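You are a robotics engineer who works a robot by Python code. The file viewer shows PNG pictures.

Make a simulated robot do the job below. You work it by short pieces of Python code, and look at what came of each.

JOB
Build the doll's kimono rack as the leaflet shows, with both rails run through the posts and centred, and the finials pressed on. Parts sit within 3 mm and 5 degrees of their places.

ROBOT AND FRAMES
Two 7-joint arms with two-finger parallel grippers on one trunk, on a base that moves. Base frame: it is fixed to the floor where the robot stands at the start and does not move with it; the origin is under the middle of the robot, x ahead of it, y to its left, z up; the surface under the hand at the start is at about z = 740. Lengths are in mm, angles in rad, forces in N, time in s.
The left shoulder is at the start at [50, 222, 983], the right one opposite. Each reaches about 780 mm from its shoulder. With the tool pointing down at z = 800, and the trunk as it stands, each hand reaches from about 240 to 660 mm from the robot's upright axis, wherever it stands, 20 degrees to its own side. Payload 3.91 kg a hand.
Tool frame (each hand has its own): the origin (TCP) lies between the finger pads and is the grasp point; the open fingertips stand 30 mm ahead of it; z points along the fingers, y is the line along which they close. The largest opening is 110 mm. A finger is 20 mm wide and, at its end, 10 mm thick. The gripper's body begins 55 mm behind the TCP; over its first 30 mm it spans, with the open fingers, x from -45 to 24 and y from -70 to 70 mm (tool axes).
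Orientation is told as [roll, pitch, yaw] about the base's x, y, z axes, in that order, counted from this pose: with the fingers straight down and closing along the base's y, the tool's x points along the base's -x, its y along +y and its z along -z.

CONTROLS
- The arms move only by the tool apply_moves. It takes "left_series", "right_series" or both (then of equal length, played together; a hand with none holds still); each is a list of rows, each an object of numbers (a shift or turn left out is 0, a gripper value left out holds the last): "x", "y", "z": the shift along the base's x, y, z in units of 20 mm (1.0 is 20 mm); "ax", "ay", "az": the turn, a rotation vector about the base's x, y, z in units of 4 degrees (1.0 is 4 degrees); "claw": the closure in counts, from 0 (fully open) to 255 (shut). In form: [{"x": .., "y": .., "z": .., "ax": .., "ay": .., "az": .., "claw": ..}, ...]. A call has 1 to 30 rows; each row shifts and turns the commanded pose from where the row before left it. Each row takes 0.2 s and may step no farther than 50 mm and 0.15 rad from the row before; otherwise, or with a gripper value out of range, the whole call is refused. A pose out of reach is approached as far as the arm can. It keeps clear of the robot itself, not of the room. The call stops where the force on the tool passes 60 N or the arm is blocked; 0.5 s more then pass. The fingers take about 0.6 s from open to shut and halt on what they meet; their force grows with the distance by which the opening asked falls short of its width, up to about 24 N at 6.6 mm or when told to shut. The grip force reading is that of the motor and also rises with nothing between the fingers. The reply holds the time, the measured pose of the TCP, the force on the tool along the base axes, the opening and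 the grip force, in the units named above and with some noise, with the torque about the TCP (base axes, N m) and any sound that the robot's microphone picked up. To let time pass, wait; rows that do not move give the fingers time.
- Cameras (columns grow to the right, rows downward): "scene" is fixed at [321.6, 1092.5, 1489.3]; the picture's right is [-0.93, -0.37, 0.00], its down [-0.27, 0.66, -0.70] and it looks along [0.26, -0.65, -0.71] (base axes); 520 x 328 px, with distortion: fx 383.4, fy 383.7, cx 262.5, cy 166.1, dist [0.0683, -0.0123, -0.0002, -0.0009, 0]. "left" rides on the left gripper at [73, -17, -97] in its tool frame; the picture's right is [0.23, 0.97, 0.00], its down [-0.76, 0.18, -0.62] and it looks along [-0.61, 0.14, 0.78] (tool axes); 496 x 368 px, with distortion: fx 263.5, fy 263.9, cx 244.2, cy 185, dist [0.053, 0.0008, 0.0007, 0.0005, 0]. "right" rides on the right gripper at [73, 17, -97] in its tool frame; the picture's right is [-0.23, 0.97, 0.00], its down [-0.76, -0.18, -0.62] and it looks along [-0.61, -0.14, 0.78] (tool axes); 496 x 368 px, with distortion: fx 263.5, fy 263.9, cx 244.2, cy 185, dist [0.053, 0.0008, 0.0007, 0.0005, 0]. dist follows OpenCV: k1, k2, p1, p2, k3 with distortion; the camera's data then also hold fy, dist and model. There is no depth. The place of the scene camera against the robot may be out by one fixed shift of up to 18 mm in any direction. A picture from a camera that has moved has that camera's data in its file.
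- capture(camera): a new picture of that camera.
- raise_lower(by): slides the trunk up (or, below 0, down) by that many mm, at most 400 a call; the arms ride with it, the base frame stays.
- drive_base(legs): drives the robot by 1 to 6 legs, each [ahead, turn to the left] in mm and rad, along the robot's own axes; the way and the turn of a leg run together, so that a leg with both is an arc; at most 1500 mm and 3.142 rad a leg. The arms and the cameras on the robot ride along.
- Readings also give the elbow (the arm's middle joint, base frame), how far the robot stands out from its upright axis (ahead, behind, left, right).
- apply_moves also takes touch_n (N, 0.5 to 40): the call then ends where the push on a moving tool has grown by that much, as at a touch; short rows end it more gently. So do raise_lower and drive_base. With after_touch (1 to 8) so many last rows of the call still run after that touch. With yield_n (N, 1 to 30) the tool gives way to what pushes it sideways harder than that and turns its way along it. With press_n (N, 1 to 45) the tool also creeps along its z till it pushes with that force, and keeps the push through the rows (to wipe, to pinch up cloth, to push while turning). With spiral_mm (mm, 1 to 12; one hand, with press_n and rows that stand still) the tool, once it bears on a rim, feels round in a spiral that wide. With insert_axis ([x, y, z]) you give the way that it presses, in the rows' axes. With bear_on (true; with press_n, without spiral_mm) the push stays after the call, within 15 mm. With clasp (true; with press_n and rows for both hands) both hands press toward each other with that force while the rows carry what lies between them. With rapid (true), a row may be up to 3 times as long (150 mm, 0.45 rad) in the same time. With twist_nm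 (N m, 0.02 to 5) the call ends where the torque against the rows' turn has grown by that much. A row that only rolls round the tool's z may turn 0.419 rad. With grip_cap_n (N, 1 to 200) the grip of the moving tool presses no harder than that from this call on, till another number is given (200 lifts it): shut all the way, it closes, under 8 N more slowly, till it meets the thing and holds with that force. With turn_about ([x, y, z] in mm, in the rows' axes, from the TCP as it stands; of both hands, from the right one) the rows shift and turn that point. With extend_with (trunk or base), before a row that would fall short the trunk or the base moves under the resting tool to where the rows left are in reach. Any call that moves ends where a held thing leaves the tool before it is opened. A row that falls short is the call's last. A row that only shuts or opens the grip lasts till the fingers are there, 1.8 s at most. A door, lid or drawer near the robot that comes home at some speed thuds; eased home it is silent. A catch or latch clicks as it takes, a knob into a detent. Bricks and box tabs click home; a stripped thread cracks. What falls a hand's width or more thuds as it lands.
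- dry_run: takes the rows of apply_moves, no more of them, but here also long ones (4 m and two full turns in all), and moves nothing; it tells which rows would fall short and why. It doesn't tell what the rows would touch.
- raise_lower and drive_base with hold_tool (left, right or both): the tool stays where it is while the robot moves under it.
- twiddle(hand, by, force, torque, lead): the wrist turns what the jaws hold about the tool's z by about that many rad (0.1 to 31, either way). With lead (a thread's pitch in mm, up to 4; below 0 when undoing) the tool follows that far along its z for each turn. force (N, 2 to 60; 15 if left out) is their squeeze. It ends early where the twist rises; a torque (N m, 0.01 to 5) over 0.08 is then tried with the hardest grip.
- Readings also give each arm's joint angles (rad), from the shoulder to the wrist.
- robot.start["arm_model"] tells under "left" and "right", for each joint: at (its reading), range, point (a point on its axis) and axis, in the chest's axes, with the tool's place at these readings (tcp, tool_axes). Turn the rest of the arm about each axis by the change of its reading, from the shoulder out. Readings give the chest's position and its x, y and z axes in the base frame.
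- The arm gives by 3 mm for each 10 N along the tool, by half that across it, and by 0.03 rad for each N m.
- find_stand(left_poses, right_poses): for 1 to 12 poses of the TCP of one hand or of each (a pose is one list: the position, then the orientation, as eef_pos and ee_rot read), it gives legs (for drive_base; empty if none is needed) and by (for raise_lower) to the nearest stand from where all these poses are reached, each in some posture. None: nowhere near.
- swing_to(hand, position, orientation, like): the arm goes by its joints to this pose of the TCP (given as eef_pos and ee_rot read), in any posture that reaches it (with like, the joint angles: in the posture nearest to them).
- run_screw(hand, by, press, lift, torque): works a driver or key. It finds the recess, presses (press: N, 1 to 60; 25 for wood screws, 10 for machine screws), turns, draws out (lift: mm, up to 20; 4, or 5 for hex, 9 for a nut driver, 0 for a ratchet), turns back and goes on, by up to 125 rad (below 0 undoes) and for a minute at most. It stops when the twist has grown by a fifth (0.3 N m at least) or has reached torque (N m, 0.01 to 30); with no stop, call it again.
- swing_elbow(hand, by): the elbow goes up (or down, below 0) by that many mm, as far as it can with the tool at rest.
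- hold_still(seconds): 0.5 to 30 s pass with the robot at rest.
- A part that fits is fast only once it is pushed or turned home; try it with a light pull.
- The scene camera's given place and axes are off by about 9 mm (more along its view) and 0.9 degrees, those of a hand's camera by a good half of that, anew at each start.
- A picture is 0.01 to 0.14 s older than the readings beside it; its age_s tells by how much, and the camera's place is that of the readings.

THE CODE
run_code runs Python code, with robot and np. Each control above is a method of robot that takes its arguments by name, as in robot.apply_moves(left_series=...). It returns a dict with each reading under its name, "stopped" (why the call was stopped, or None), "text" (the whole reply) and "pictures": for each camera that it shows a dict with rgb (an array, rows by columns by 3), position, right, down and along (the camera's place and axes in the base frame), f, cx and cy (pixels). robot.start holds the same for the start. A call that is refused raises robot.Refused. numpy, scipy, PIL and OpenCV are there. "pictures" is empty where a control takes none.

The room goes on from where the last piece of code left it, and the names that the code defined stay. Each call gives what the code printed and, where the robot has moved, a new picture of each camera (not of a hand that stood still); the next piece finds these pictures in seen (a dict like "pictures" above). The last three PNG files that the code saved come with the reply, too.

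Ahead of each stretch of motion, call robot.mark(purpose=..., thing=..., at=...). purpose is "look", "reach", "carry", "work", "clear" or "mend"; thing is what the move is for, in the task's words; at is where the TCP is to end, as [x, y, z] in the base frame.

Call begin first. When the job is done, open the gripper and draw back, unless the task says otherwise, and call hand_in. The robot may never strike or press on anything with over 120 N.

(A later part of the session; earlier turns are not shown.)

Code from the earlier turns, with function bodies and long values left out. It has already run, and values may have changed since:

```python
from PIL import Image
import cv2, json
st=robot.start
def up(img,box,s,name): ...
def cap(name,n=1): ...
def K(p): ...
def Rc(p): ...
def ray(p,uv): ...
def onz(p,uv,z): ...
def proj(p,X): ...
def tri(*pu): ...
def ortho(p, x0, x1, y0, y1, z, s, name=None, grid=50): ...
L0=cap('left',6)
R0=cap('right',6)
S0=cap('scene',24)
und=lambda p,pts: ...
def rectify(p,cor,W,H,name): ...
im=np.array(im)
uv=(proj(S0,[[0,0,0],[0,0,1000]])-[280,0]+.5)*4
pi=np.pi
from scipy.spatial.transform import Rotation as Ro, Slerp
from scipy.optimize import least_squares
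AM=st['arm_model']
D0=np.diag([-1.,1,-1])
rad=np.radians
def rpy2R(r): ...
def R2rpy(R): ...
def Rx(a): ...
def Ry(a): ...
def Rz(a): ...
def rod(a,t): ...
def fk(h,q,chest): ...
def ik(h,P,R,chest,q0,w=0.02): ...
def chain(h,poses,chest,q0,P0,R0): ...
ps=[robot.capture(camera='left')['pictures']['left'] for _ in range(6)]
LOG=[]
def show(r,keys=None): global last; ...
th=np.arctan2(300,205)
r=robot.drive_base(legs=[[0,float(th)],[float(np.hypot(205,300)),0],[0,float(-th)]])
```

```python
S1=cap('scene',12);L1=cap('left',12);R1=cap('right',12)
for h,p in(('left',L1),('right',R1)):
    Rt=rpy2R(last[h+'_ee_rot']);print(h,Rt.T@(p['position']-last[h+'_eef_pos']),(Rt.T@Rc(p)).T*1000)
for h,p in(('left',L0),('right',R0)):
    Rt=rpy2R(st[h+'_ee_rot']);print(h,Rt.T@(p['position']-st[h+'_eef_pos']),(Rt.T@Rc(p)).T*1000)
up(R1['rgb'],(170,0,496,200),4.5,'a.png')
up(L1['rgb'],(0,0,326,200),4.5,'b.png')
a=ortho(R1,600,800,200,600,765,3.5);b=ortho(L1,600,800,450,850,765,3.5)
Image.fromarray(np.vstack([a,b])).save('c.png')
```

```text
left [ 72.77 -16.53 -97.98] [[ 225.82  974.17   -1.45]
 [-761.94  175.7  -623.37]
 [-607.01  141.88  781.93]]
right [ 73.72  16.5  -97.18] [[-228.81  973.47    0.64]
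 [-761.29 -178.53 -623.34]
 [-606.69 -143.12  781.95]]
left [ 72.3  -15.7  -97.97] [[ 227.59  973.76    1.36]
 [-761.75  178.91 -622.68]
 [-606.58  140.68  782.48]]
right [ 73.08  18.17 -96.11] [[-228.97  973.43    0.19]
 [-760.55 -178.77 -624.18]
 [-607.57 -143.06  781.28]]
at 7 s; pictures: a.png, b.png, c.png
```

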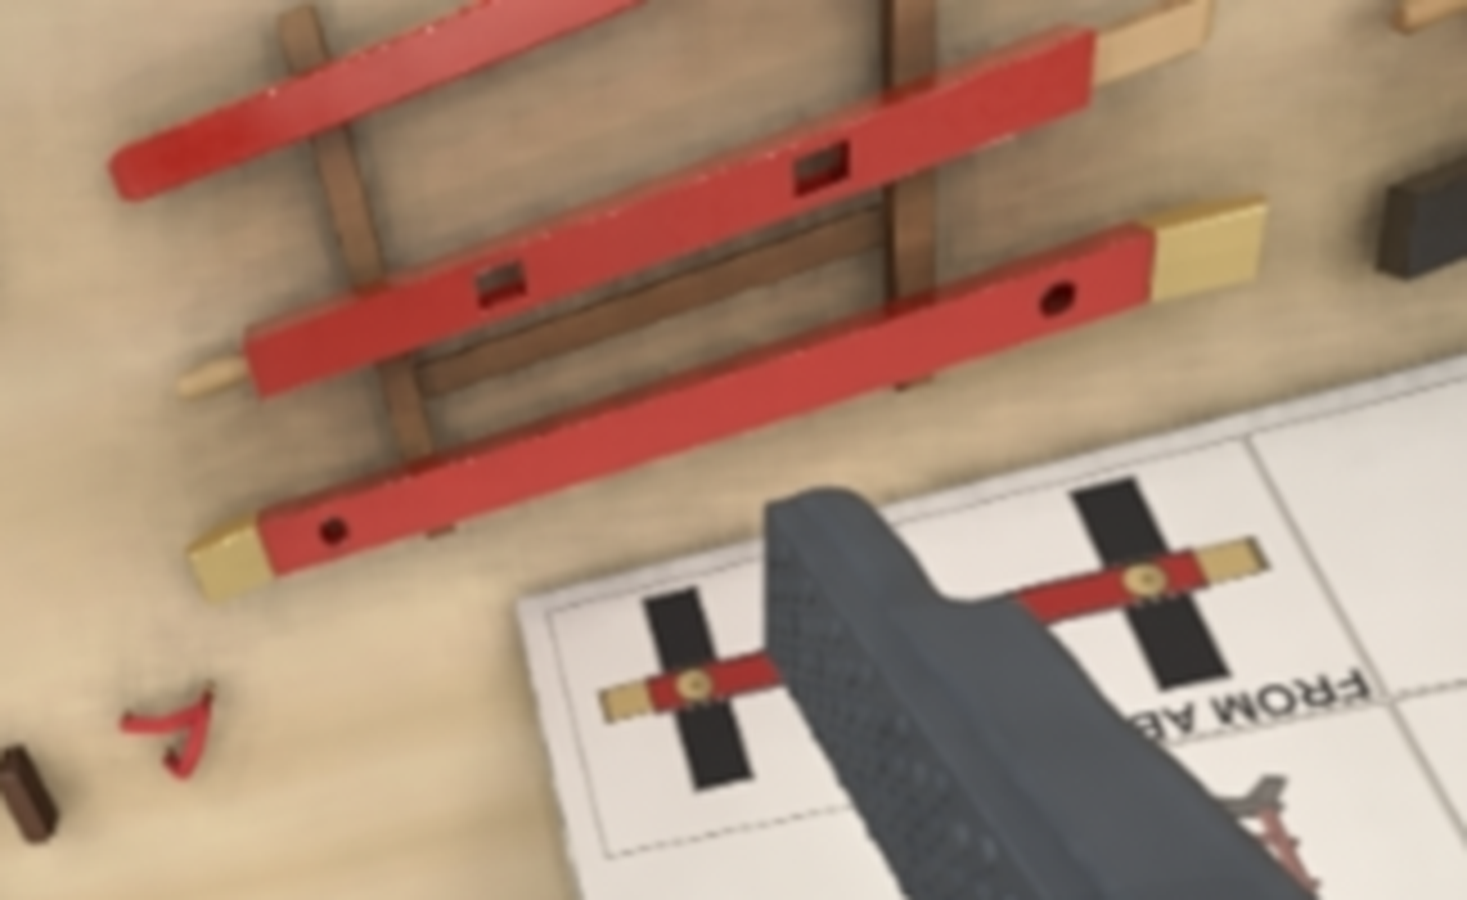

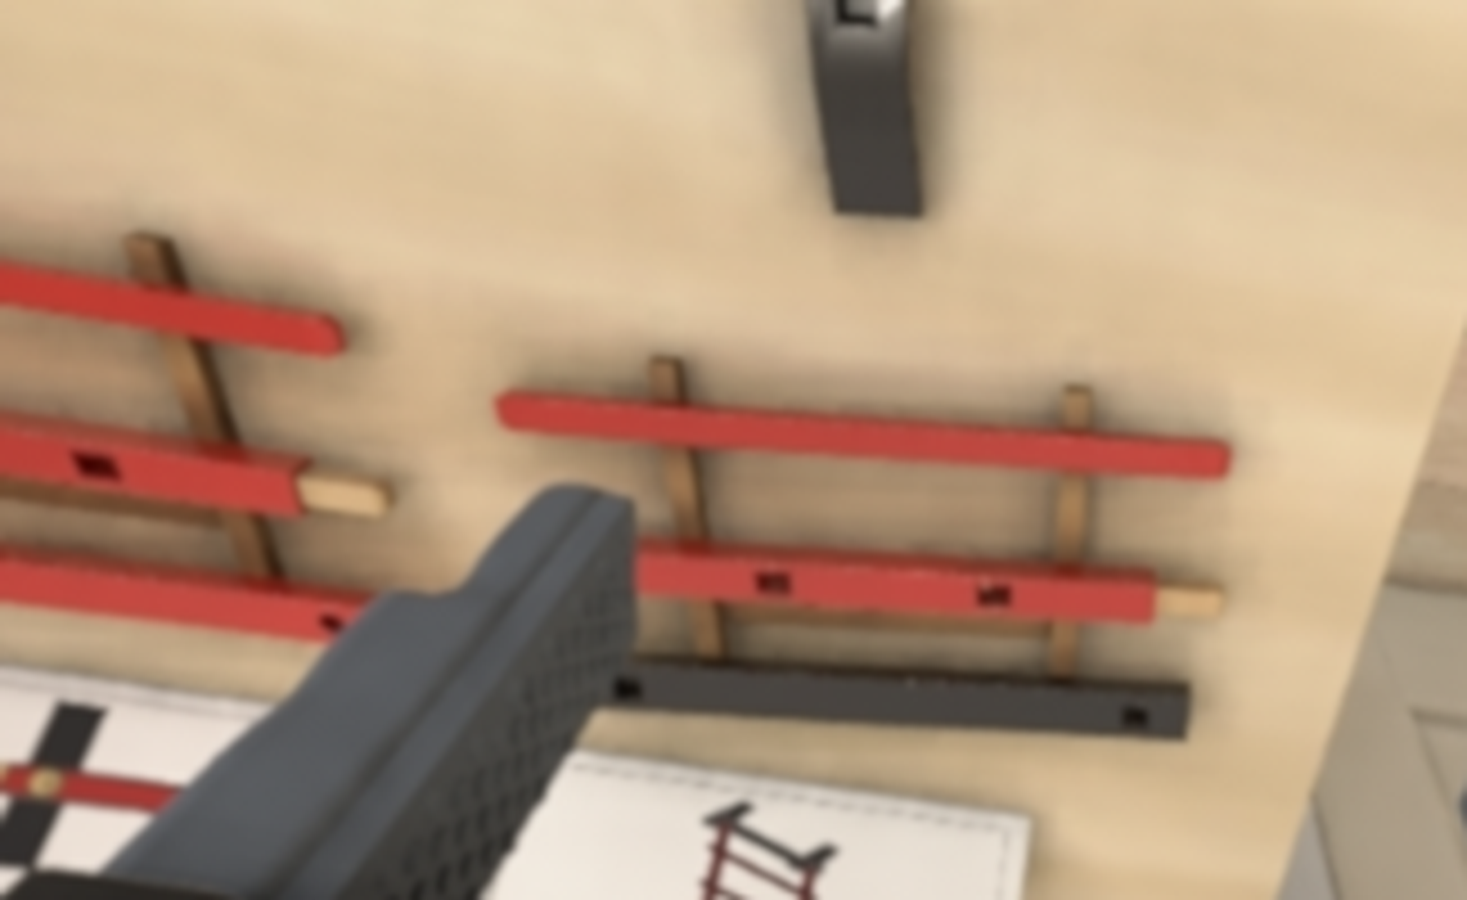

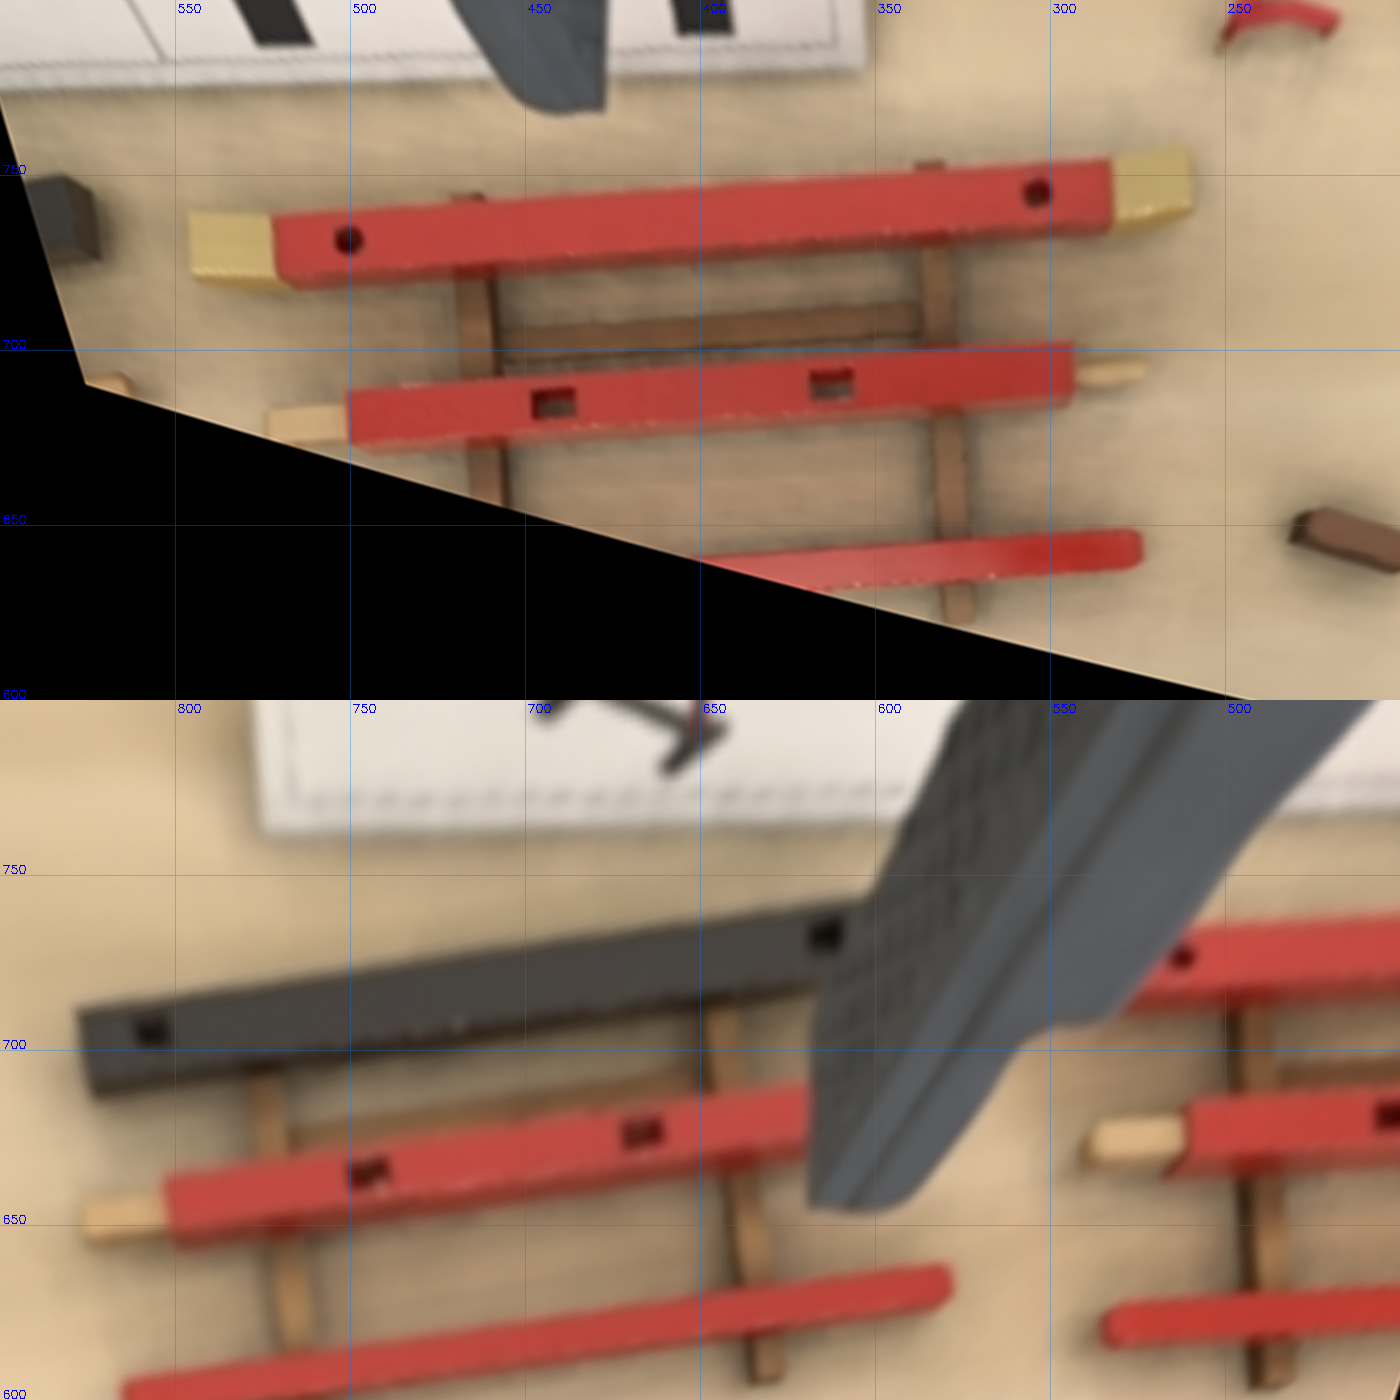

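```python
def zoom(p,box,s,name=None,pts=None,lines=None,gamma=1.0,grid=10):
    x0,y0,x1,y1=box
    img=p['rgb'] if isinstance(p,dict) else p
    M=np.array([[s,0,-x0*s],[0,s,-y0*s]],float)  # pixel centre (x0,y0) -> (0,0)
    im=cv2.warpAffine(img,M,(int((x1-x0)*s),int((y1-y0)*s)),flags=cv2.INTER_CUBIC)
    if gamma!=1: im=(255*(im/255.)**gamma).astype(np.uint8)
    if grid:
        for g in range(int(np.ceil(x0/grid))*grid,int(x1),grid):
            c=int((g-x0)*s); cv2.line(im,(c,0),(c,6),(0,0,255),1); cv2.putText(im,str(g),(c+1,16),0,.35,(0,0,255),1)
        for g in range(int(np.ceil(y0/grid))*grid,int(y1),grid):
            c=int((g-y0)*s); cv2.line(im,(0,c),(6,c),(0,0,255),1); cv2.putText(im,str(g),(7,c+4),0,.35,(0,0,255),1)
    if pts is not None:
        for u,v in pts: cv2.drawMarker(im,(int(round((u-x0)*s)),int(round((v-y0)*s))),(0,255,0),cv2.MARKER_CROSS,9,1)
    if lines is not None:
        for l in lines:
            q=((np.array(l)-[x0,y0])*s*16).round().astype(np.int32); cv2.polylines(im,[q],False,(0,255,0),1,cv2.LINE_AA,4)
    if name: Image.fromarray(im).save(name)
    return im
def blob(p,uv,r=3.5,ch=0):
    g=p['rgb'][...,ch].astype(float); u,v=uv
    for _ in range(4):
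        Y,X=np.mgrid[int(v-r-2):int(v+r+3),int(u-r-2):int(u+r+3)]; ok=(Y>=0)&(X>=0); Y=Y[ok];X=X[ok]
        d=np.hypot(X-u,Y-v); val=g[Y,X]; bg=np.percentile(val[(d>r-1)&(d<r+.5)],40); w=np.clip((bg-val)-.15*(bg-val.min()),0,None)*(d<r)
        u,v=(w*X).sum()/w.sum(),(w*Y).sum()/w.sum()
    return (u,v)
def U(box,s,x,y): return (box[0]+(x+.5)/s-.5,box[1]+(y+.5)/s-.5)
OB={}
b=(120,100)
OB['S0']={k:blob(S0,U(b,6,*v),3.2) for k,v in dict(TB1=(514,419),TB2=(685,150),PR1=(671,357),PR2=(737,248),PL1=(354,887),PL2=(436,718),ST1=(147,1000),ST2=(377,579),FR=(1048,346),FL=(836,912)).items()}
OB['S0'].update(LF1=U(b,6,45,885),LF2=U(b,6,556,213))
b=(170,0)
OB['R1']={k:blob(R1,U(b,4.5,*v),6) for k,v in dict(TB1=(1057,298),TB2=(333,530)).items()}
OB['R1'].update(PR1=U(b,4.5,822,168),PR2=U(b,4.5,501,284),LF2=U(b,4.5,517,597))
b=(0,0)
OB['L1']={k:blob(L1,U(b,4.5,*v),5) for k,v in dict(TB1=(331,622),PR1=(96,466),PL1=(994,595),PL2=(773,583),ST1=(1135,716),ST2=(627,688)).items()}
OB['L1'].update(LF1=U(b,4.5,1030,816))
print(OB)
zoom(L0,(100,110,380,260),5,'a.png')
zoom(R0,(40,70,340,260),5,'b.png')
zoom(S0,(205,25,355,135),9,'c.png')
```

```text
{'S0': {'TB1': (np.float64(205.0817940154045), np.float64(169.4710312862109)), 'TB2': (np.float64(233.67724639762557), np.float64(124.62358178945857)), 'PR1': (np.float64(231.40224508886806), np.float64(159.05893358278763)), 'PR2': (np.float64(239.7075011847539), np.float64(138.88690677679236)), 'PL1': (np.float64(178.5052055446487), np.float64(247.65197215777258)), 'PL2': (np.float64(192.08525113885113), np.float64(219.46346802342782)), 'ST1': (np.float64(143.65751173708918), np.float64(266.5113262910798)), 'ST2': (np.float64(182.48151066154978), np.float64(196.3105446412687)), 'FR': (np.float64(294.3029645697759), np.float64(157.2780187997108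)), 'FL': (np.float64(259.0392634714325), np.float64(251.55009477389663)), 'LF1': (127.08333333333333, 247.08333333333334), 'LF2': (212.25, 135.08333333333334)}, 'R1': {'TB1': (np.float64(404.6236166671533), np.float64(65.85084824948171)), 'TB2': (np.float64(243.662786465993), np.float64(117.56956194445415)), 'PR1': (352.27777777777777, 36.94444444444444), 'PR2': (280.94444444444446, 62.72222222222222), 'LF2': (284.5, 132.27777777777777)}, 'L1': {'TB1': (np.float64(80.06206896551724), np.float64(142.58620689655174)), 'PR1': (np.float64(20.79051051051051), np.float64(103.04012012012012)), 'PL1': (np.float64(220.59749128919862), np.float64(132.03393728222997)), 'PL2': (np.float64(171.42062766605727), np.float64(129.12294332723948)), 'ST1': (np.float64(251.76053283767038), np.float64(158.88475836431226)), 'ST2': (np.float64(138.8010427644351), np.float64(152.64823340174163)), 'LF1': (228.5, 180.94444444444446)}}
at 7 s; pictures: a.png, b.png, c.png
```

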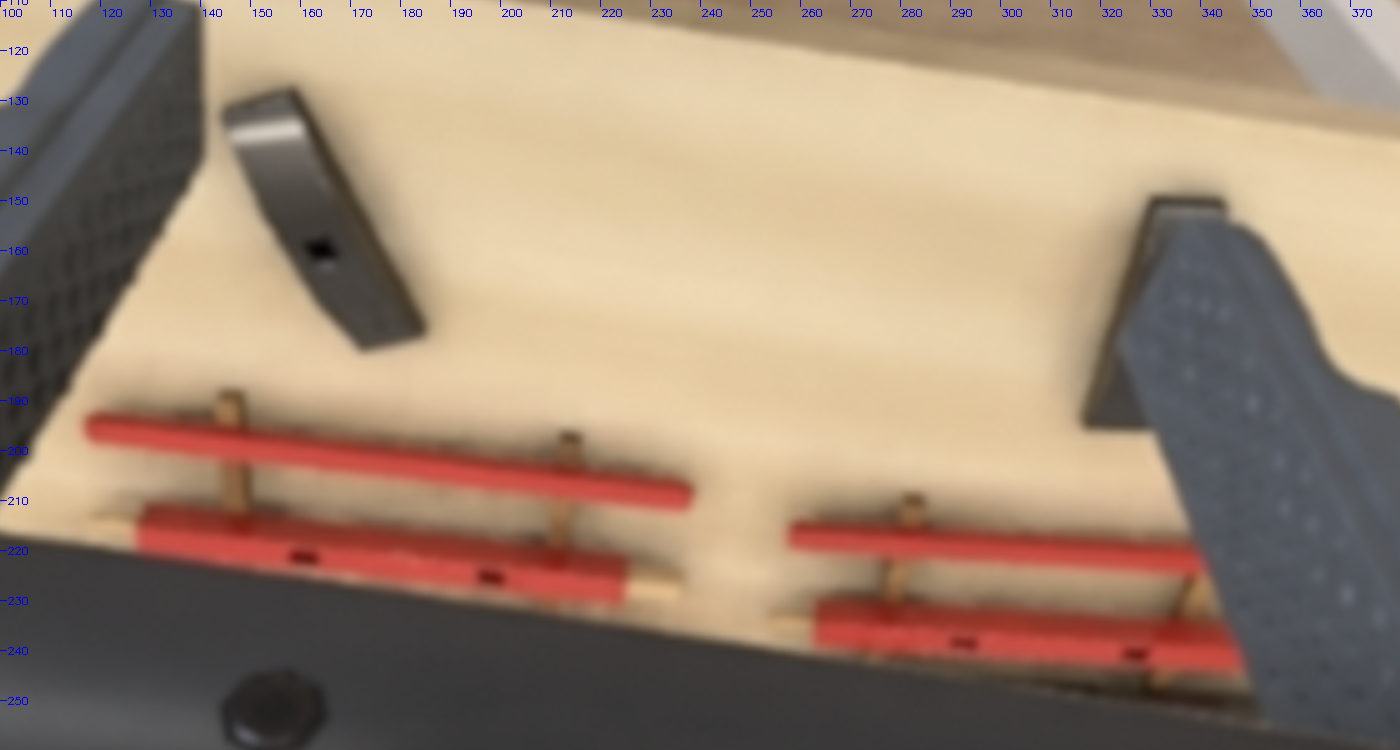

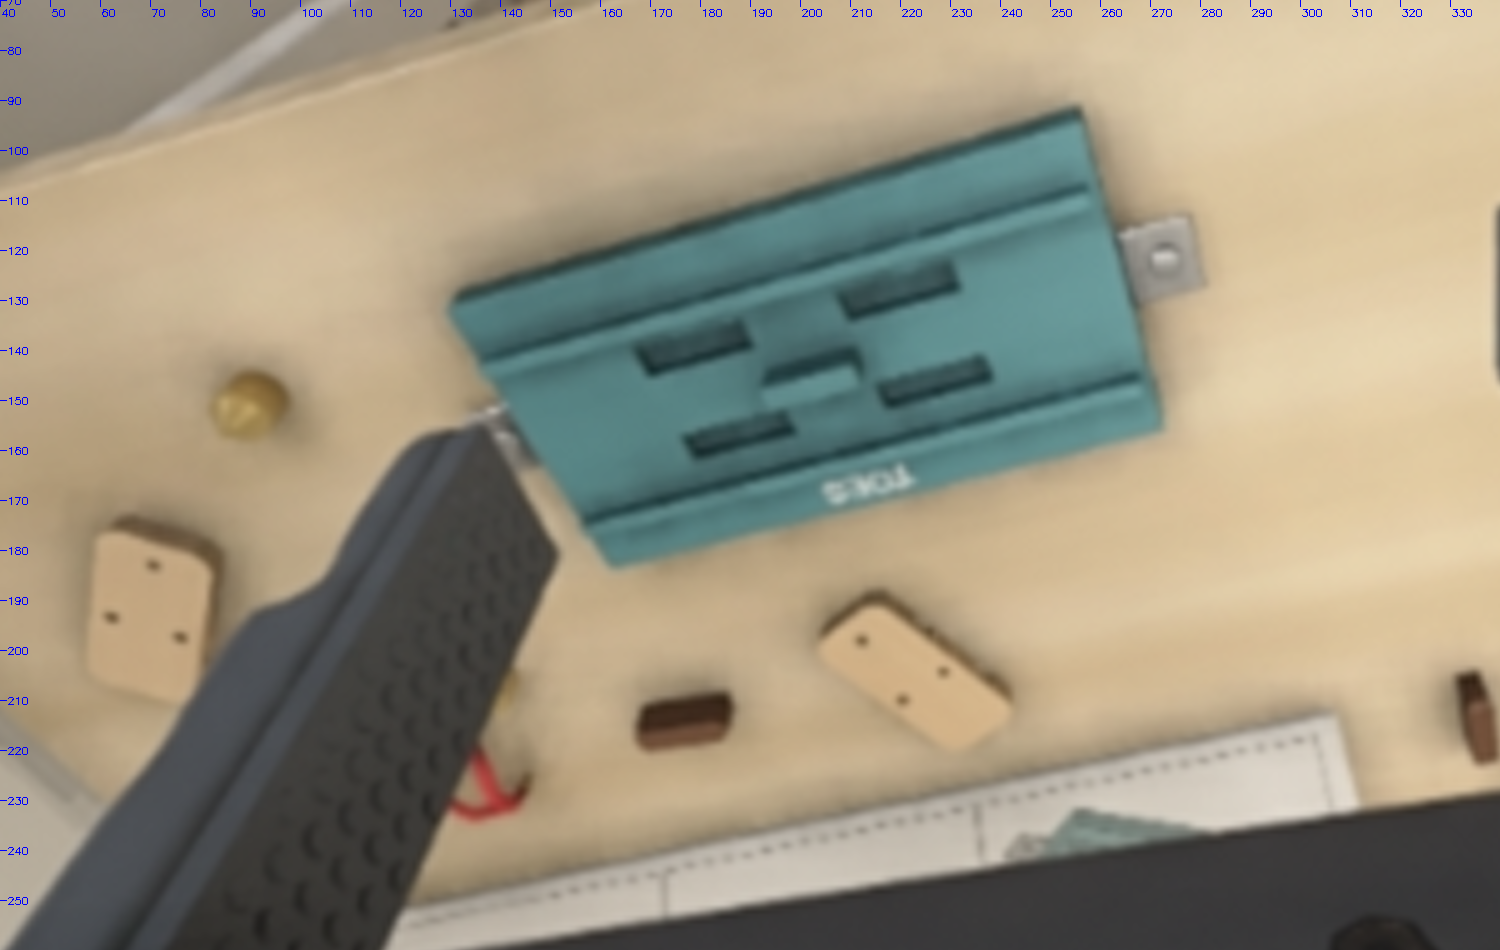

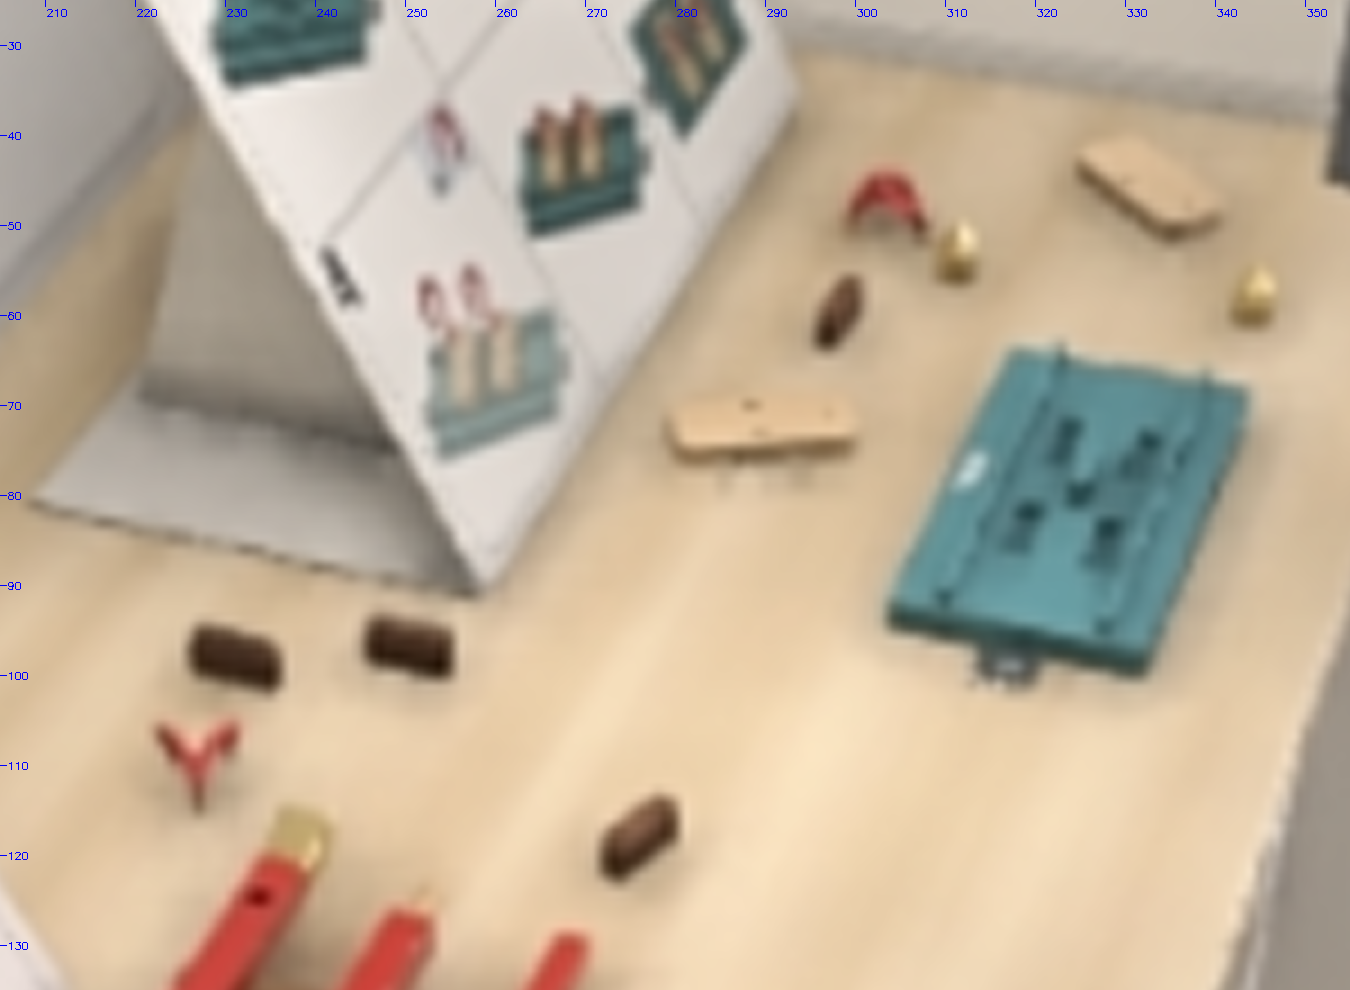

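```python
ims=[]
for p,boxes in((L0,[(115,100,155,155),(315,143,355,198)]),(R1,[(120,145,160,200),(330,100,370,155)])):
    for bx in boxes: ims.append(zoom(p,bx,9,gamma=.8,grid=5))
ims2=[]
for p,boxes in((L1,[(115,100,155,155),(315,143,355,198)]),(R0,[(120,145,160,200),(330,100,370,155)])):
    for bx in boxes: ims2.append(zoom(p,bx,9,gamma=.8,grid=5))
Image.fromarray(np.vstack([np.hstack(ims),np.hstack(ims2)])).save('a.png')
zoom(R1,(0,40,230,230),6,'b.png')
```

```text
at 7 s; pictures: a.png, b.png
```

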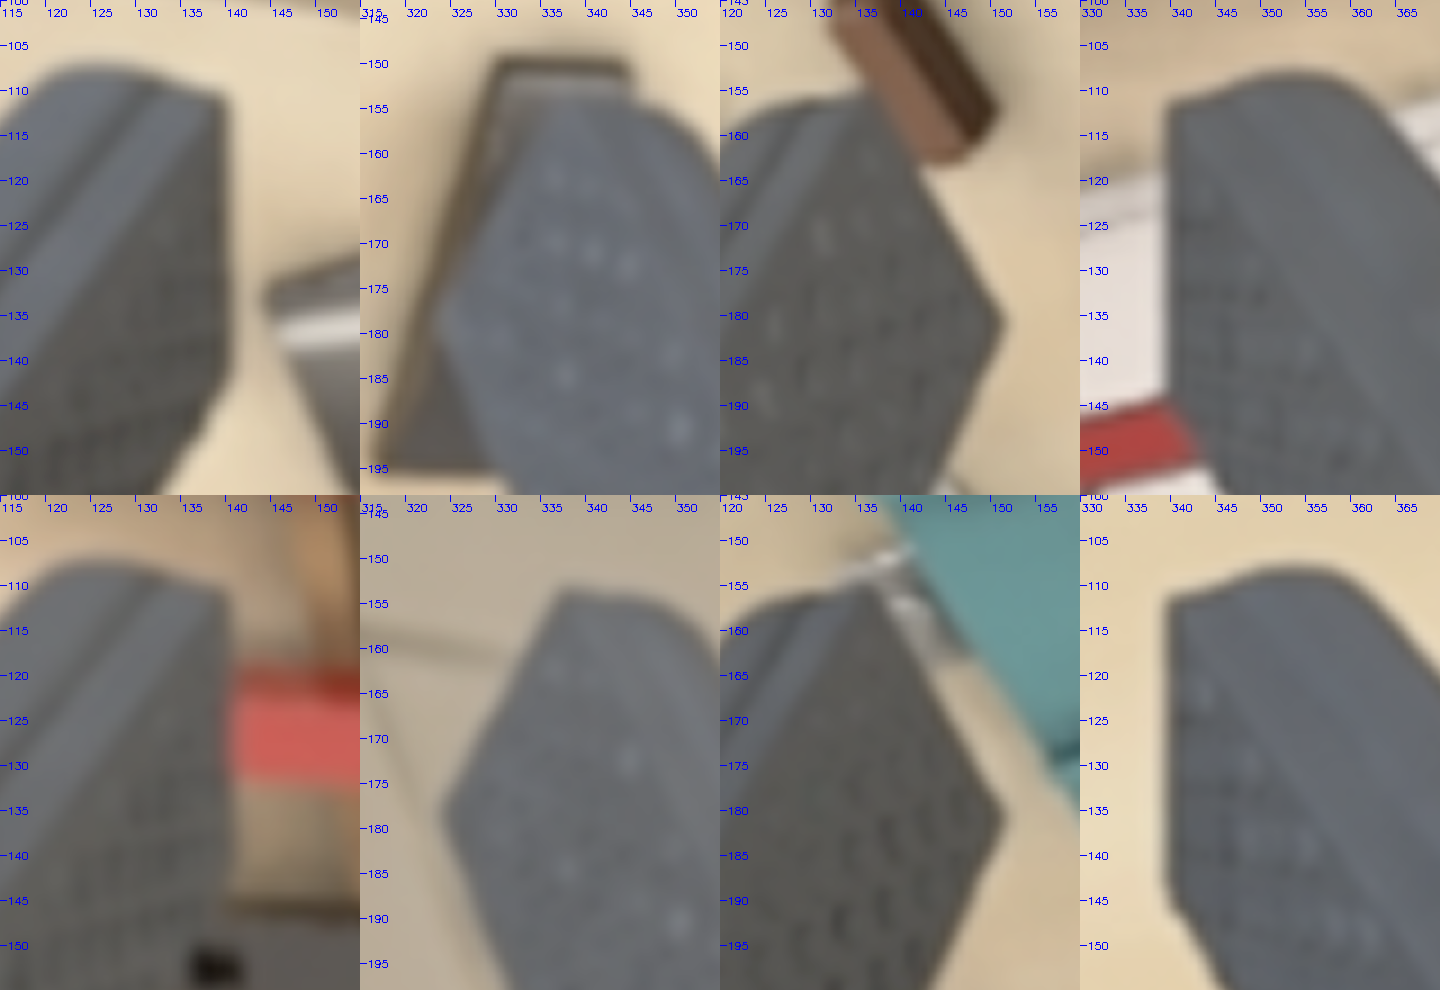

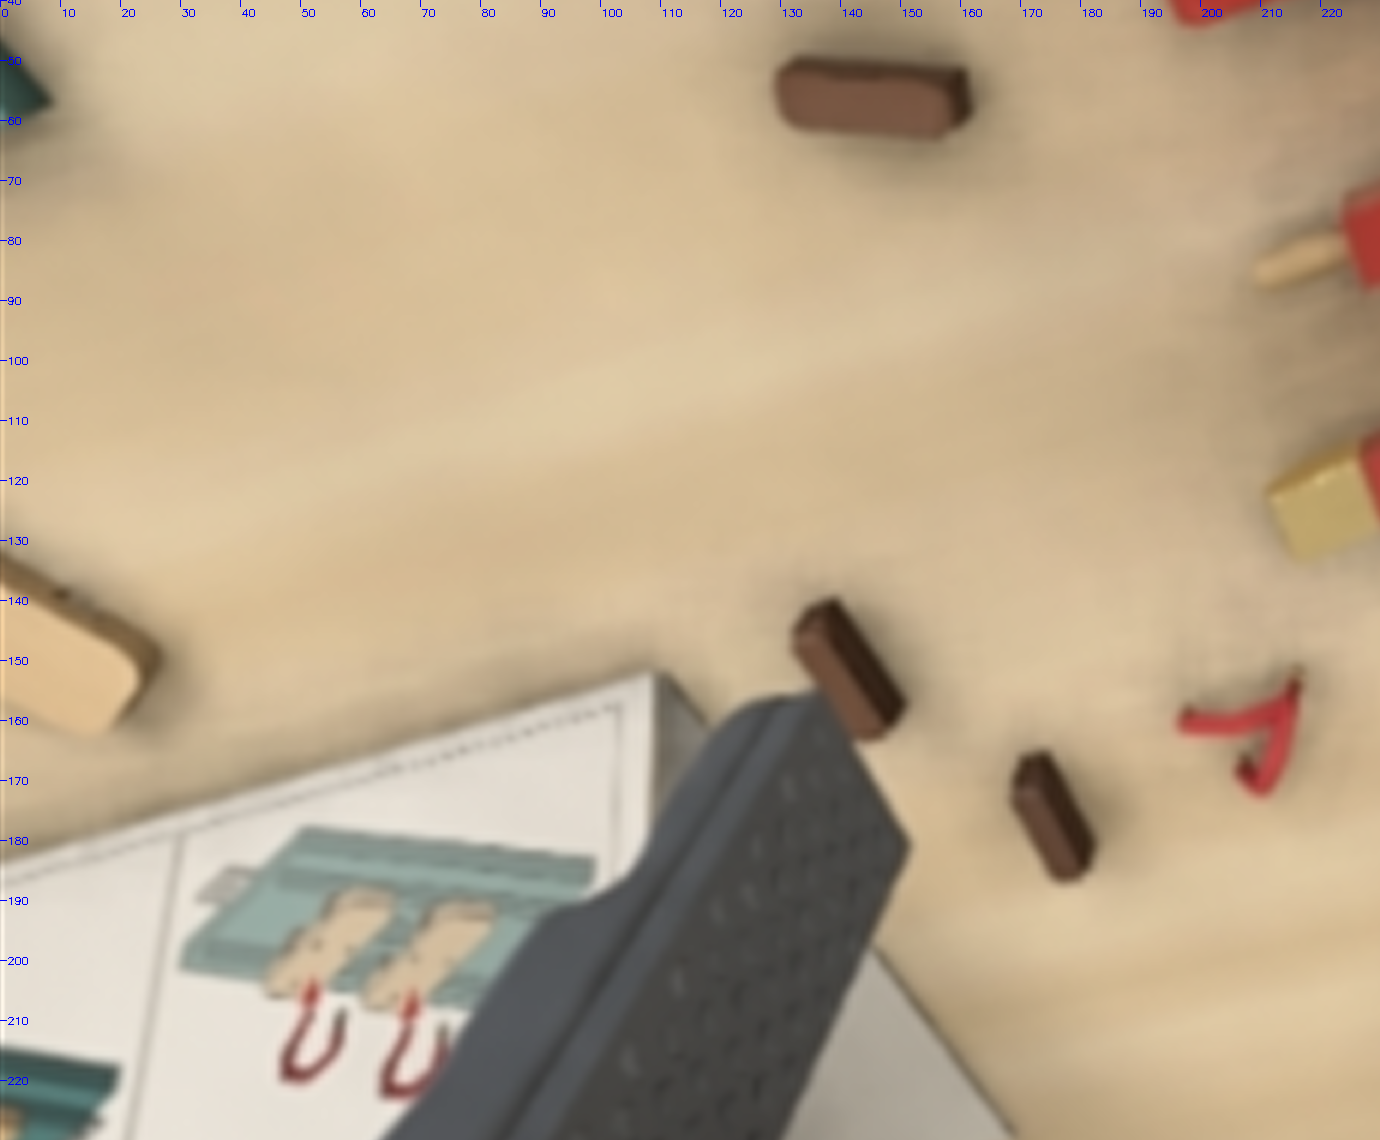

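```python
OB['S0']['PR2']=blob(S0,U((120,100),6,737,248),2.5); OB['L1']['TB1']=U((0,0),4.5,331,622)
print(OB['S0']['PR2'],U((120,100),6,737,248))
OB['S0']['PR2']=U((120,100),6,737,248)
def Z(box,s,x,y): return (box[0]+x/s,box[1]+y/s)
OB['L0']={k:Z((100,110),5,*v) for k,v in dict(FR=(320,249),PR2=(304,556),PR1=(491,577),PL2=(964,643),PL1=(1135,654)).items()}
OB['R0']={k:Z((40,70),5,*v) for k,v in dict(GL=(1336,714),J1=(1163,429),J2=(611,569),SC=(1165,258),FN1=(249,406),TO=(868,484)).items()}
OB['S0'].update({k:Z((205,25),9,*v) for k,v in dict(GL=(484,596),J1=(886,602),J2=(1011,348),SC=(1008,664),FN1=(1254,297),TO=(972,469),T1=(639,838),T2=(409,647),T3=(236,657)).items()})
OB['R1'].update({k:Z((0,40),6,*v) for k,v in dict(GL=(655,672),T1=(873,97),T2=(849,669),T3=(1053,817)).items()})
IM=dict(S0=S0,L0=L0,R0=R0,L1=L1,R1=R1)
CAMN={'S':'scene','L':'left','R':'right'}
def orthon(R): u,s,vt=np.linalg.svd(R); return u@vt
MOUNT={'left':(np.array([72.9,-17.0,-97.2]),orthon(np.array([[.2277,.9737,0],[-.7614,.1781,-.6234],[-.6070,.1420,.7819]]).T)),
       'right':(np.array([72.9,17.0,-97.2]),orthon(np.array([[-.2277,.9737,0],[-.7614,-.1781,-.6234],[-.6070,-.1420,.7819]]).T))}
FING=[('left',109.8,-1,0,(140.6,110.8)),('left',109.8,-1,1,(141.0,142.0)),('left',109.8,1,0,(337.0,153.2)),('left',109.8,1,1,(323.8,178.8)),
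      ('right',110,-1,0,(136.6,155.3)),('right',110,-1,1,(151.9,181.0)),('right',110,1,0,(339.2,111.3)),('right',110,1,1,(339.3,144.0))]
def projR(pos,R,p,X):
    c=(np.atleast_2d(X)-pos)@R; x=c[:,0]/c[:,2];y=c[:,1]/c[:,2];r2=x*x+y*y;k1,k2,p1,p2,k3=p['dist'];f=1+k1*r2+k2*r2*r2
    return np.stack([p['f']*(x*f+2*p1*x*y+p2*(r2+2*x*x))+p['cx'],p['fy']*(y*f+p1*(r2+2*y*y)+2*p2*x*y)+p['cy']],1)
def rv(w):
    t=np.linalg.norm(w); return np.eye(3) if t<1e-12 else rod(w/t,t)
def applyd(pos,R,d): return pos+R@d[:3],R@rv(d[3:]/1000)
CAL={c:np.zeros(6) for c in('scene','left','right')}
def cor_(p,cam,d=None):
    q=dict(p); pos,R=applyd(p['position'],Rc(p),CAL[cam] if d is None else d); q['position']=pos;q['right'],q['down'],q['along']=R.T; return q
SIG={'LF1':1,'LF2':1,'GL':1,'FN1':.7,'T1':.7,'T2':.7,'T3':.7,'J1':.6,'J2':.6,'SC':.6}
def BA(verbose=True):
    names=sorted({k for o in OB.values() for k in o if sum(k in o2 for o2 in OB.values())>1})
    X0=[tri(*[(cor_(IM[i],CAMN[i[0]]),o[k]) for i,o in OB.items() if k in o])[0] for k in names]
    imn=[i for i in OB if i[0]!='S']; R0s={i:Rc(IM[i]) for i in OB}
    x0=np.r_[CAL['scene'],CAL['left'],CAL['right'],[10,30,-10,30,0],np.zeros(6*len(imn)),np.ravel(X0)]
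    def un(x):
        return dict(scene=x[:6],left=x[6:12],right=x[12:18]),x[18:23],{i:x[23+6*j:29+6*j] for j,i in enumerate(imn)},dict(zip(names,x[23+6*len(imn):].reshape(-1,3)))
    def f(x,rep=False):
        c,g,di,X=un(x);res=[c['scene']/[9,9,12,12,12,12],c['left']/[4,4,5,7,7,7],c['right']/[4,4,5,7,7,7],(g-[10,30,-10,30,0])/[1,1,1,1,.7]]
        for i,o in OB.items():
            pos,R=IM[i]['position'],R0s[i]
            if i in di: pos,R=applyd(pos,R,di[i]); res.append(di[i]/([.45]*3+[1]*3))
            pos,R=applyd(pos,R,c[CAMN[i[0]]]); ks=[k for k in o if k in X]
            e=projR(pos,R,IM[i],np.array([X[k] for k in ks]))-np.array([o[k] for k in ks])
            res.append((e/np.array([SIG.get(k,.3) for k in ks])[:,None]).ravel())
            if rep: print(i,' '.join(f'{k}({a:.1f},{b:.1f})' for k,(a,b) in zip(ks,e)))
        for h,w,s,j,uv in FING:
            pos,R=applyd(*MOUNT[h],c[h]); e=projR(pos,R,L0,np.array([g[2*j],s*(w/2+g[4]),g[2*j+1]]))[0]-uv; res.append(e/.4)
            if rep: print(h,w,s,j,e,end='; ')
        for a,b in SAMEZ:
            if a in X and b in X: res.append([(X[a][2]-X[b][2])/.2])
        return np.concatenate(res)
    s=least_squares(f,x0,loss='soft_l1',f_scale=2); c,g,di,X=un(s.x); f(s.x,verbose)
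    sd=np.sqrt(np.diag(np.linalg.inv(s.jac.T@s.jac))); cs,gs,_,Xs=un(sd)
    if verbose:
        print()
        for k in c: print(k,c[k],'sd',cs[k])
        print('finger',g,gs)
        for k in X: print(k,X[k],Xs[k])
    return c,g,di,X
SAMEZ=[('TB1','TB2'),('PR1','PR2'),('PL1','PL2'),('PR1','PL1'),('ST1','ST2'),('FR','FL'),('LF1','LF2'),('LF1','GL'),('J1','J2'),('T1','T2'),('T2','T3')]
c,g,di,PT=BA(); CAL.update(c)
```

```text
(np.float64(242.15447914718533), np.float64(140.86609313633812)) (242.41666666666669, 140.91666666666666)
S0 TB1(0.1,-0.0) TB2(0.1,-0.0) PR1(0.0,0.1) PR2(-0.2,-0.1) PL1(-0.2,0.2) PL2(0.1,-0.1) ST1(0.2,0.0) ST2(-0.2,0.0) FR(-0.0,-0.1) LF1(0.2,0.2) LF2(0.6,-0.0) GL(0.1,-0.4) J1(0.1,-0.3) J2(-0.2,0.3) SC(-0.0,-0.0) FN1(0.2,0.2) TO(0.0,0.0) T1(0.0,-0.1) T2(0.0,0.2) T3(-0.1,-0.0)
R1 TB1(-0.1,-0.1) TB2(0.0,0.0) PR1(0.0,0.1) PR2(0.1,-0.1) LF2(0.2,0.3) GL(0.3,0.0) T1(0.0,-0.0) T2(-0.0,0.0) T3(-0.0,-0.0)
L1 TB1(0.1,0.2) PR1(0.1,-0.0) PL1(-0.4,-0.1) PL2(0.0,-0.0) ST1(0.0,0.2) ST2(-0.1,-0.1) LF1(-0.1,0.2)
L0 FR(0.0,-0.0) PR2(-0.1,-0.0) PR1(-0.1,-0.1) PL2(0.1,0.1) PL1(0.2,0.0)
R0 GL(-0.2,-0.3) J1(0.1,-0.0) J2(-0.1,-0.0) SC(-0.0,-0.0) FN1(0.0,0.1) TO(0.0,0.0)
left 109.8 -1 0 [ 0.04 -0.07]; left 109.8 -1 1 [0.   0.21]; left 109.8 1 0 [0.28 0.1 ]; left 109.8 1 1 [-0.26 -0.26]; right 110 -1 0 [ 0.09 -0.22]; right 110 -1 1 [-0.17  0.17]; right 110 1 0 [-0.03  0.17]; right 110 1 1 [ 0.04 -0.12]; 
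scene [ -3.71   9.16 -16.12  -0.6   -7.26 -21.01] sd [5.26 6.36 4.52 5.57 5.09 4.32]
left [ 1.14 -0.42 -4.82 -5.22  5.36 -3.24] sd [0.5  0.87 1.77 3.25 2.64 1.64]
right [ 3.46 -0.88 -0.06  2.24  4.53  3.31] sd [0.88 1.03 1.72 5.17 5.05 1.94]
finger [ 9.32 30.06 -9.49 30.02  0.13] [0.75 0.72 0.75 0.72 0.61]
FN1 [ 541.48 -211.93  755.7 ] [3.25 5.57 6.25]
FR [532.22 366.8  756.43] [1.95 1.04 2.72]
GL [758.31  92.67 742.08] [2.42 2.36 2.87]
J1 [612.92  50.57 752.93] [2.44 1.65 3.14]
J2 [ 624.33 -136.63  752.94] [2.67 2.69 3.15]
LF1 [782.73 780.36 742.07] [2.84 2.   2.88]
LF2 [792.32 360.34 742.07] [2.48 1.8  2.88]
PL1 [667.49 747.1  762.14] [1.6  1.14 2.22]
PL2 [679.54 667.88 762.11] [1.61 0.98 2.22]
PR1 [685.48 448.91 762.17] [1.6  1.04 2.21]
PR2 [690.76 368.76 762.16] [1.63 0.94 2.22]
SC [561.56  60.14 744.58] [2.22 1.53 3.28]
ST1 [712.51 811.86 756.03] [2.05 1.26 2.91]
ST2 [741.46 612.34 756.04] [2.18 1.28 2.91]
T1 [648.03 211.91 745.82] [1.87 2.2  4.02]
T2 [767.57 142.22 745.82] [2.66 3.13 4.02]
T3 [823.87 173.24 745.82] [3.12 2.91 4.02]
TB1 [733.54 509.33 758.86] [1.69 1.19 2.27]
TB2 [747.07 309.03 758.86] [1.77 1.21 2.27]
TO [610.04 -43.18 755.17] [2.28 1.77 2.94]
at 7 s; pictures: none, as the robot has not moved
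```

```python
from scipy.ndimage import gaussian_filter1d
def meas(h,r=None):
    r=r or last; return np.array(r[h+'_eef_pos'],float),rpy2R(r[h+'_ee_rot'])
CMD={h:meas(h) for h in('left','right')}
CLAW={'left':0,'right':0}
def cw(w): return float(np.clip(round(255*(1-w/110)),0,255))
def dense(h,wps,v,w,sm):
    P0,R0=CMD[h]; c0=CLAW[h]; Ps=[P0];Qs=[Ro.from_matrix(R0).as_quat()];Cs=[c0];T=0
    for wp in wps:
        P=np.array(wp[0],float);R=R0 if len(wp)<2 or wp[1] is None else wp[1];c=c0 if len(wp)<3 or wp[2] is None else wp[2]
        vv=v if len(wp)<4 else wp[3]
        a=Ro.from_matrix(R@R0.T).as_rotvec(); d=max(np.linalg.norm(P-P0)/vv,np.linalg.norm(a)/w,1e-3); n=max(1,int(round(d*40))); T+=n/40
        for s in np.arange(1,n+1)/n:
            Ps.append(P0+(P-P0)*s);q=Ro.from_matrix(rv(a*s)@R0).as_quat();Qs.append(q if q@Qs[-1]>0 else -q);Cs.append(c0+(c-c0)*s)
        P0,R0,c0=P,R,c
    A=np.c_[np.array(Ps),np.array(Qs),np.array(Cs)]
    k=int(sm*40)
    if k>0:
        A=np.vstack([np.repeat(A[:1],k,0),A,np.repeat(A[-1:],k,0)]); ker=np.hanning(2*k+1);ker/=ker.sum()
        B=np.vstack([np.repeat(A[:1],k,0),A,np.repeat(A[-1:],k,0)]); A=np.stack([np.convolve(B[:,j],ker,'valid') for j in range(A.shape[1])],1)
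    return A
def rows_from(h,A,n):
    idx=np.round(np.linspace(0,len(A)-1,n+1)).astype(int); rows=[];P0,R0=CMD[h];poses=[]
    for i in idx[1:]:
        P=A[i,:3];R=Ro.from_quat(A[i,3:7]).as_matrix(); d=(P-P0)/20;a=np.degrees(Ro.from_matrix(R@R0.T).as_rotvec())/4
        row=dict(x=float(d[0]),y=float(d[1]),z=float(d[2]),ax=float(a[0]),ay=float(a[1]),az=float(a[2]))
        if np.ptp(A[:,7])>0.01: row['claw']=float(np.clip(round(A[i,7]),0,255))
        rows.append(row);P0,R0=P,R;poses.append((P,R))
    return rows,poses
def plan(left=None,right=None,v=36,w=0.12,sm=1.5,n=None):
    As={h:dense(h,x,v,w,sm) for h,x in(('left',left),('right',right)) if x}
    n=n or max(1,int(np.ceil(max(len(A)-1 for A in As.values())/40)))
    return {h:rows_from(h,A,n)+(A[-1,7],) for h,A in As.items()}
def dry(pl):
    n=len(next(iter(pl.values()))[0]); 
    if n>30:
        kw={}
        for h,x in pl.items():
            P0,R0=CMD[h];rows=[]
            for i in np.round(np.linspace(-1,n-1,31)).astype(int)[1:]:
                P,R=x[1][i];d=(P-P0)/20;a=np.degrees(Ro.from_matrix(R@R0.T).as_rotvec())/4
                rows.append(dict(zip(('x','y','z','ax','ay','az'),map(float,np.r_[d,a]))));P0,R0=P,R
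            kw[h+'_series']=rows
    else: kw={h+'_series':x[0] for h,x in pl.items()}
    t=robot.dry_run(**kw)['text']; print(n,'rows:',t); return t.strip()=='every row is in reach'
def brief(r,hs=('left','right')):
    global last; last=r; LOG.append({k:v for k,v in r.items() if k!='pictures'})
    print('t',r['t'],'stopped:',r['stopped'],'chest z',r['chest position'][2])
    for h in hs:
        P,R=meas(h,r); print(' ',h,'pos',P,'err',P-CMD[h][0],'roterr(mrad)',(Ro.from_matrix(R@CMD[h][1].T).as_rotvec()*1000).round(),'F',r[h+'_force'],'T',r[h+'_wrist_torque'],'w',r[h+'_gripper_width'],r[h+'_finger_force'])
        print('    q',r[h+'_joint angles'],'elbow',r[h+'_elbow'])
    for l in r['text'].split('\n'):
        k=l.split(':')[0]
        if k not in STDKEYS: print('  >>',l)
STDKEYS=set(st.keys())
def run(pl,pad=0,**kw):
    n=len(next(iter(pl.values()))[0])+pad; S={h:x[0]+[{'x':0.0}]*pad for h,x in pl.items()}
    for i in range(0,n,30):
        r=robot.apply_moves(**{h+'_series':s[i:i+30] for h,s in S.items()},**kw)
        if r['stopped']: break
    for h,x in pl.items():
        CMD[h]=meas(h,r) if r['stopped'] else x[1][-1]; CLAW[h]=x[2]
    brief(r,tuple(pl)); return r
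FLp=onz(cor_(S0,'scene'),OB['S0']['FL'],756.4);print(FLp)
pl=plan(left=[([506,680,865],Rz(8)@D0,cw(64))],right=[([532,367,865],Rz(28)@D0,cw(64))])
if dry(pl):
    robot.mark(purpose='reach',thing='the two feet',at=[532,367,865])
    r=run(pl)
```

```text
[501.76 682.24 756.4 ]
9 rows: every row is in reach
t 9.6 stopped: None chest z 983.8
  left pos [507.7 680.  864. ] err [ 1.7 -0.  -1. ] roterr(mrad) [ 4.  4. -5.] F [0.3, -0.1, -0.7] T [-0.02, -0.02, -0.01] w 64.4 0.1
    q [0.342, 2.004, -0.314, 2.208, 1.934, -1.381, 0.616] elbow [246.5, 794.7, 1102.9]
  right pos [531.4 368.4 865.2] err [-0.6  1.4  0.2] roterr(mrad) [-7.  1. -3.] F [0.1, 0.4, 0.6] T [0.01, 0.03, 0.0] w 63.9 0.0
    q [1.752, 0.03, -1.497, 1.73, 1.765, -1.623, 1.203] elbow [548.2, 79.5, 1041.1]
  >> left joints allow a turn about the tool's z of: [3.665, -2.618]
  >> right joints allow a turn about the tool's z of: [2.443, -4.189]
at 10 s; pictures: scene, right, left
```

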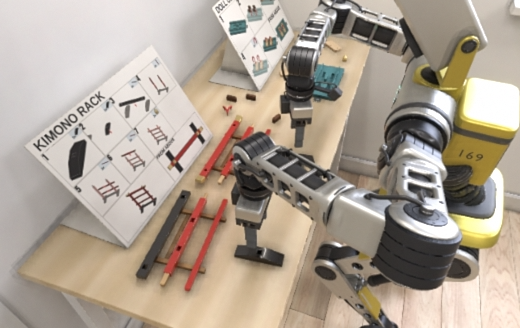

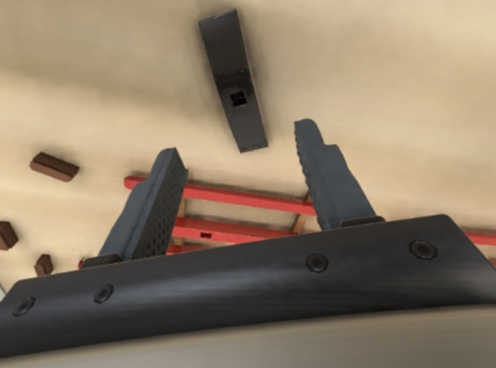

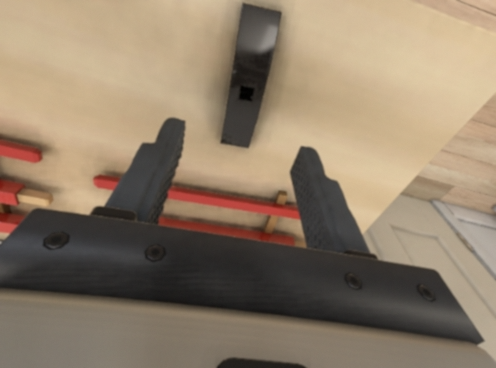

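```python
def cam2tool(p,h):
    mp,mR=MOUNT[h]; R=Rc(p)@mR.T; return p['position']-R@mp,R
rows=[]
for i in range(3):
    r=robot.hold_still(seconds=0.5)
    for h in('left','right'):
        p=robot.capture(camera=h)['pictures'][h]; P,R=cam2tool(p,h)
        print(h,r['t'],r[h+'_eef_pos'],r[h+'_ee_rot'],'cam',P,R2rpy(R)*1000,r[h+'_force'])
for h in('left','right'):
    P,R=cam2tool(seen[h],h);print(h,P,R2rpy(R)*1000)
L2=cap('left',10);R2=cap('right',10);S2=cap('scene',8)
a=zoom(L2,(190,0,320,160),6,gamma=.6);b=zoom(R2,(170,0,300,160),6,gamma=.6)
Image.fromarray(np.hstack([a,b])).save('a.png')
a=zoom(L2,(0,110,370,260),4);b=zoom(R2,(0,110,370,290),4)
Image.fromarray(np.vstack([a,b])).save('b.png')
```

```text
left 10.1 [507.7, 680.0, 864.2] [0.004, 0.003, 0.135] cam [506.71 679.94 864.75] [  3.1    2.74 132.39] [0.3, -0.3, 0.1]
right 10.1 [531.5, 368.1, 865.2] [-0.004, 0.006, 0.485] cam [531.6  367.46 865.26] [ -3.47   4.11 486.42] [0.3, -0.5, 0.4]
left 10.6 [507.7, 680.1, 864.3] [0.004, 0.003, 0.135] cam [506.84 679.95 864.88] [  3.23   2.45 132.4 ] [0.7, -0.1, -0.6]
right 10.6 [531.6, 368.0, 865.3] [-0.004, 0.004, 0.485] cam [531.73 367.44 865.38] [ -3.62   3.89 486.12] [-0.9, 0.0, -0.1]
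left 11.1 [507.7, 680.1, 864.3] [0.004, 0.003, 0.135] cam [506.83 679.97 864.87] [  3.37   2.54 132.44] [-0.6, 0.0, 0.2]
right 11.1 [531.6, 368.0, 865.3] [-0.004, 0.004, 0.485] cam [531.74 367.45 865.39] [ -3.62   3.78 486.15] [-0.9, 0.6, -0.6]
left [506.8  679.92 864.56] [  3.55   2.7  132.92]
right [531.54 367.76 865.29] [ -3.95   3.76 486.74]
at 11 s; pictures: scene, a.png, b.png
```

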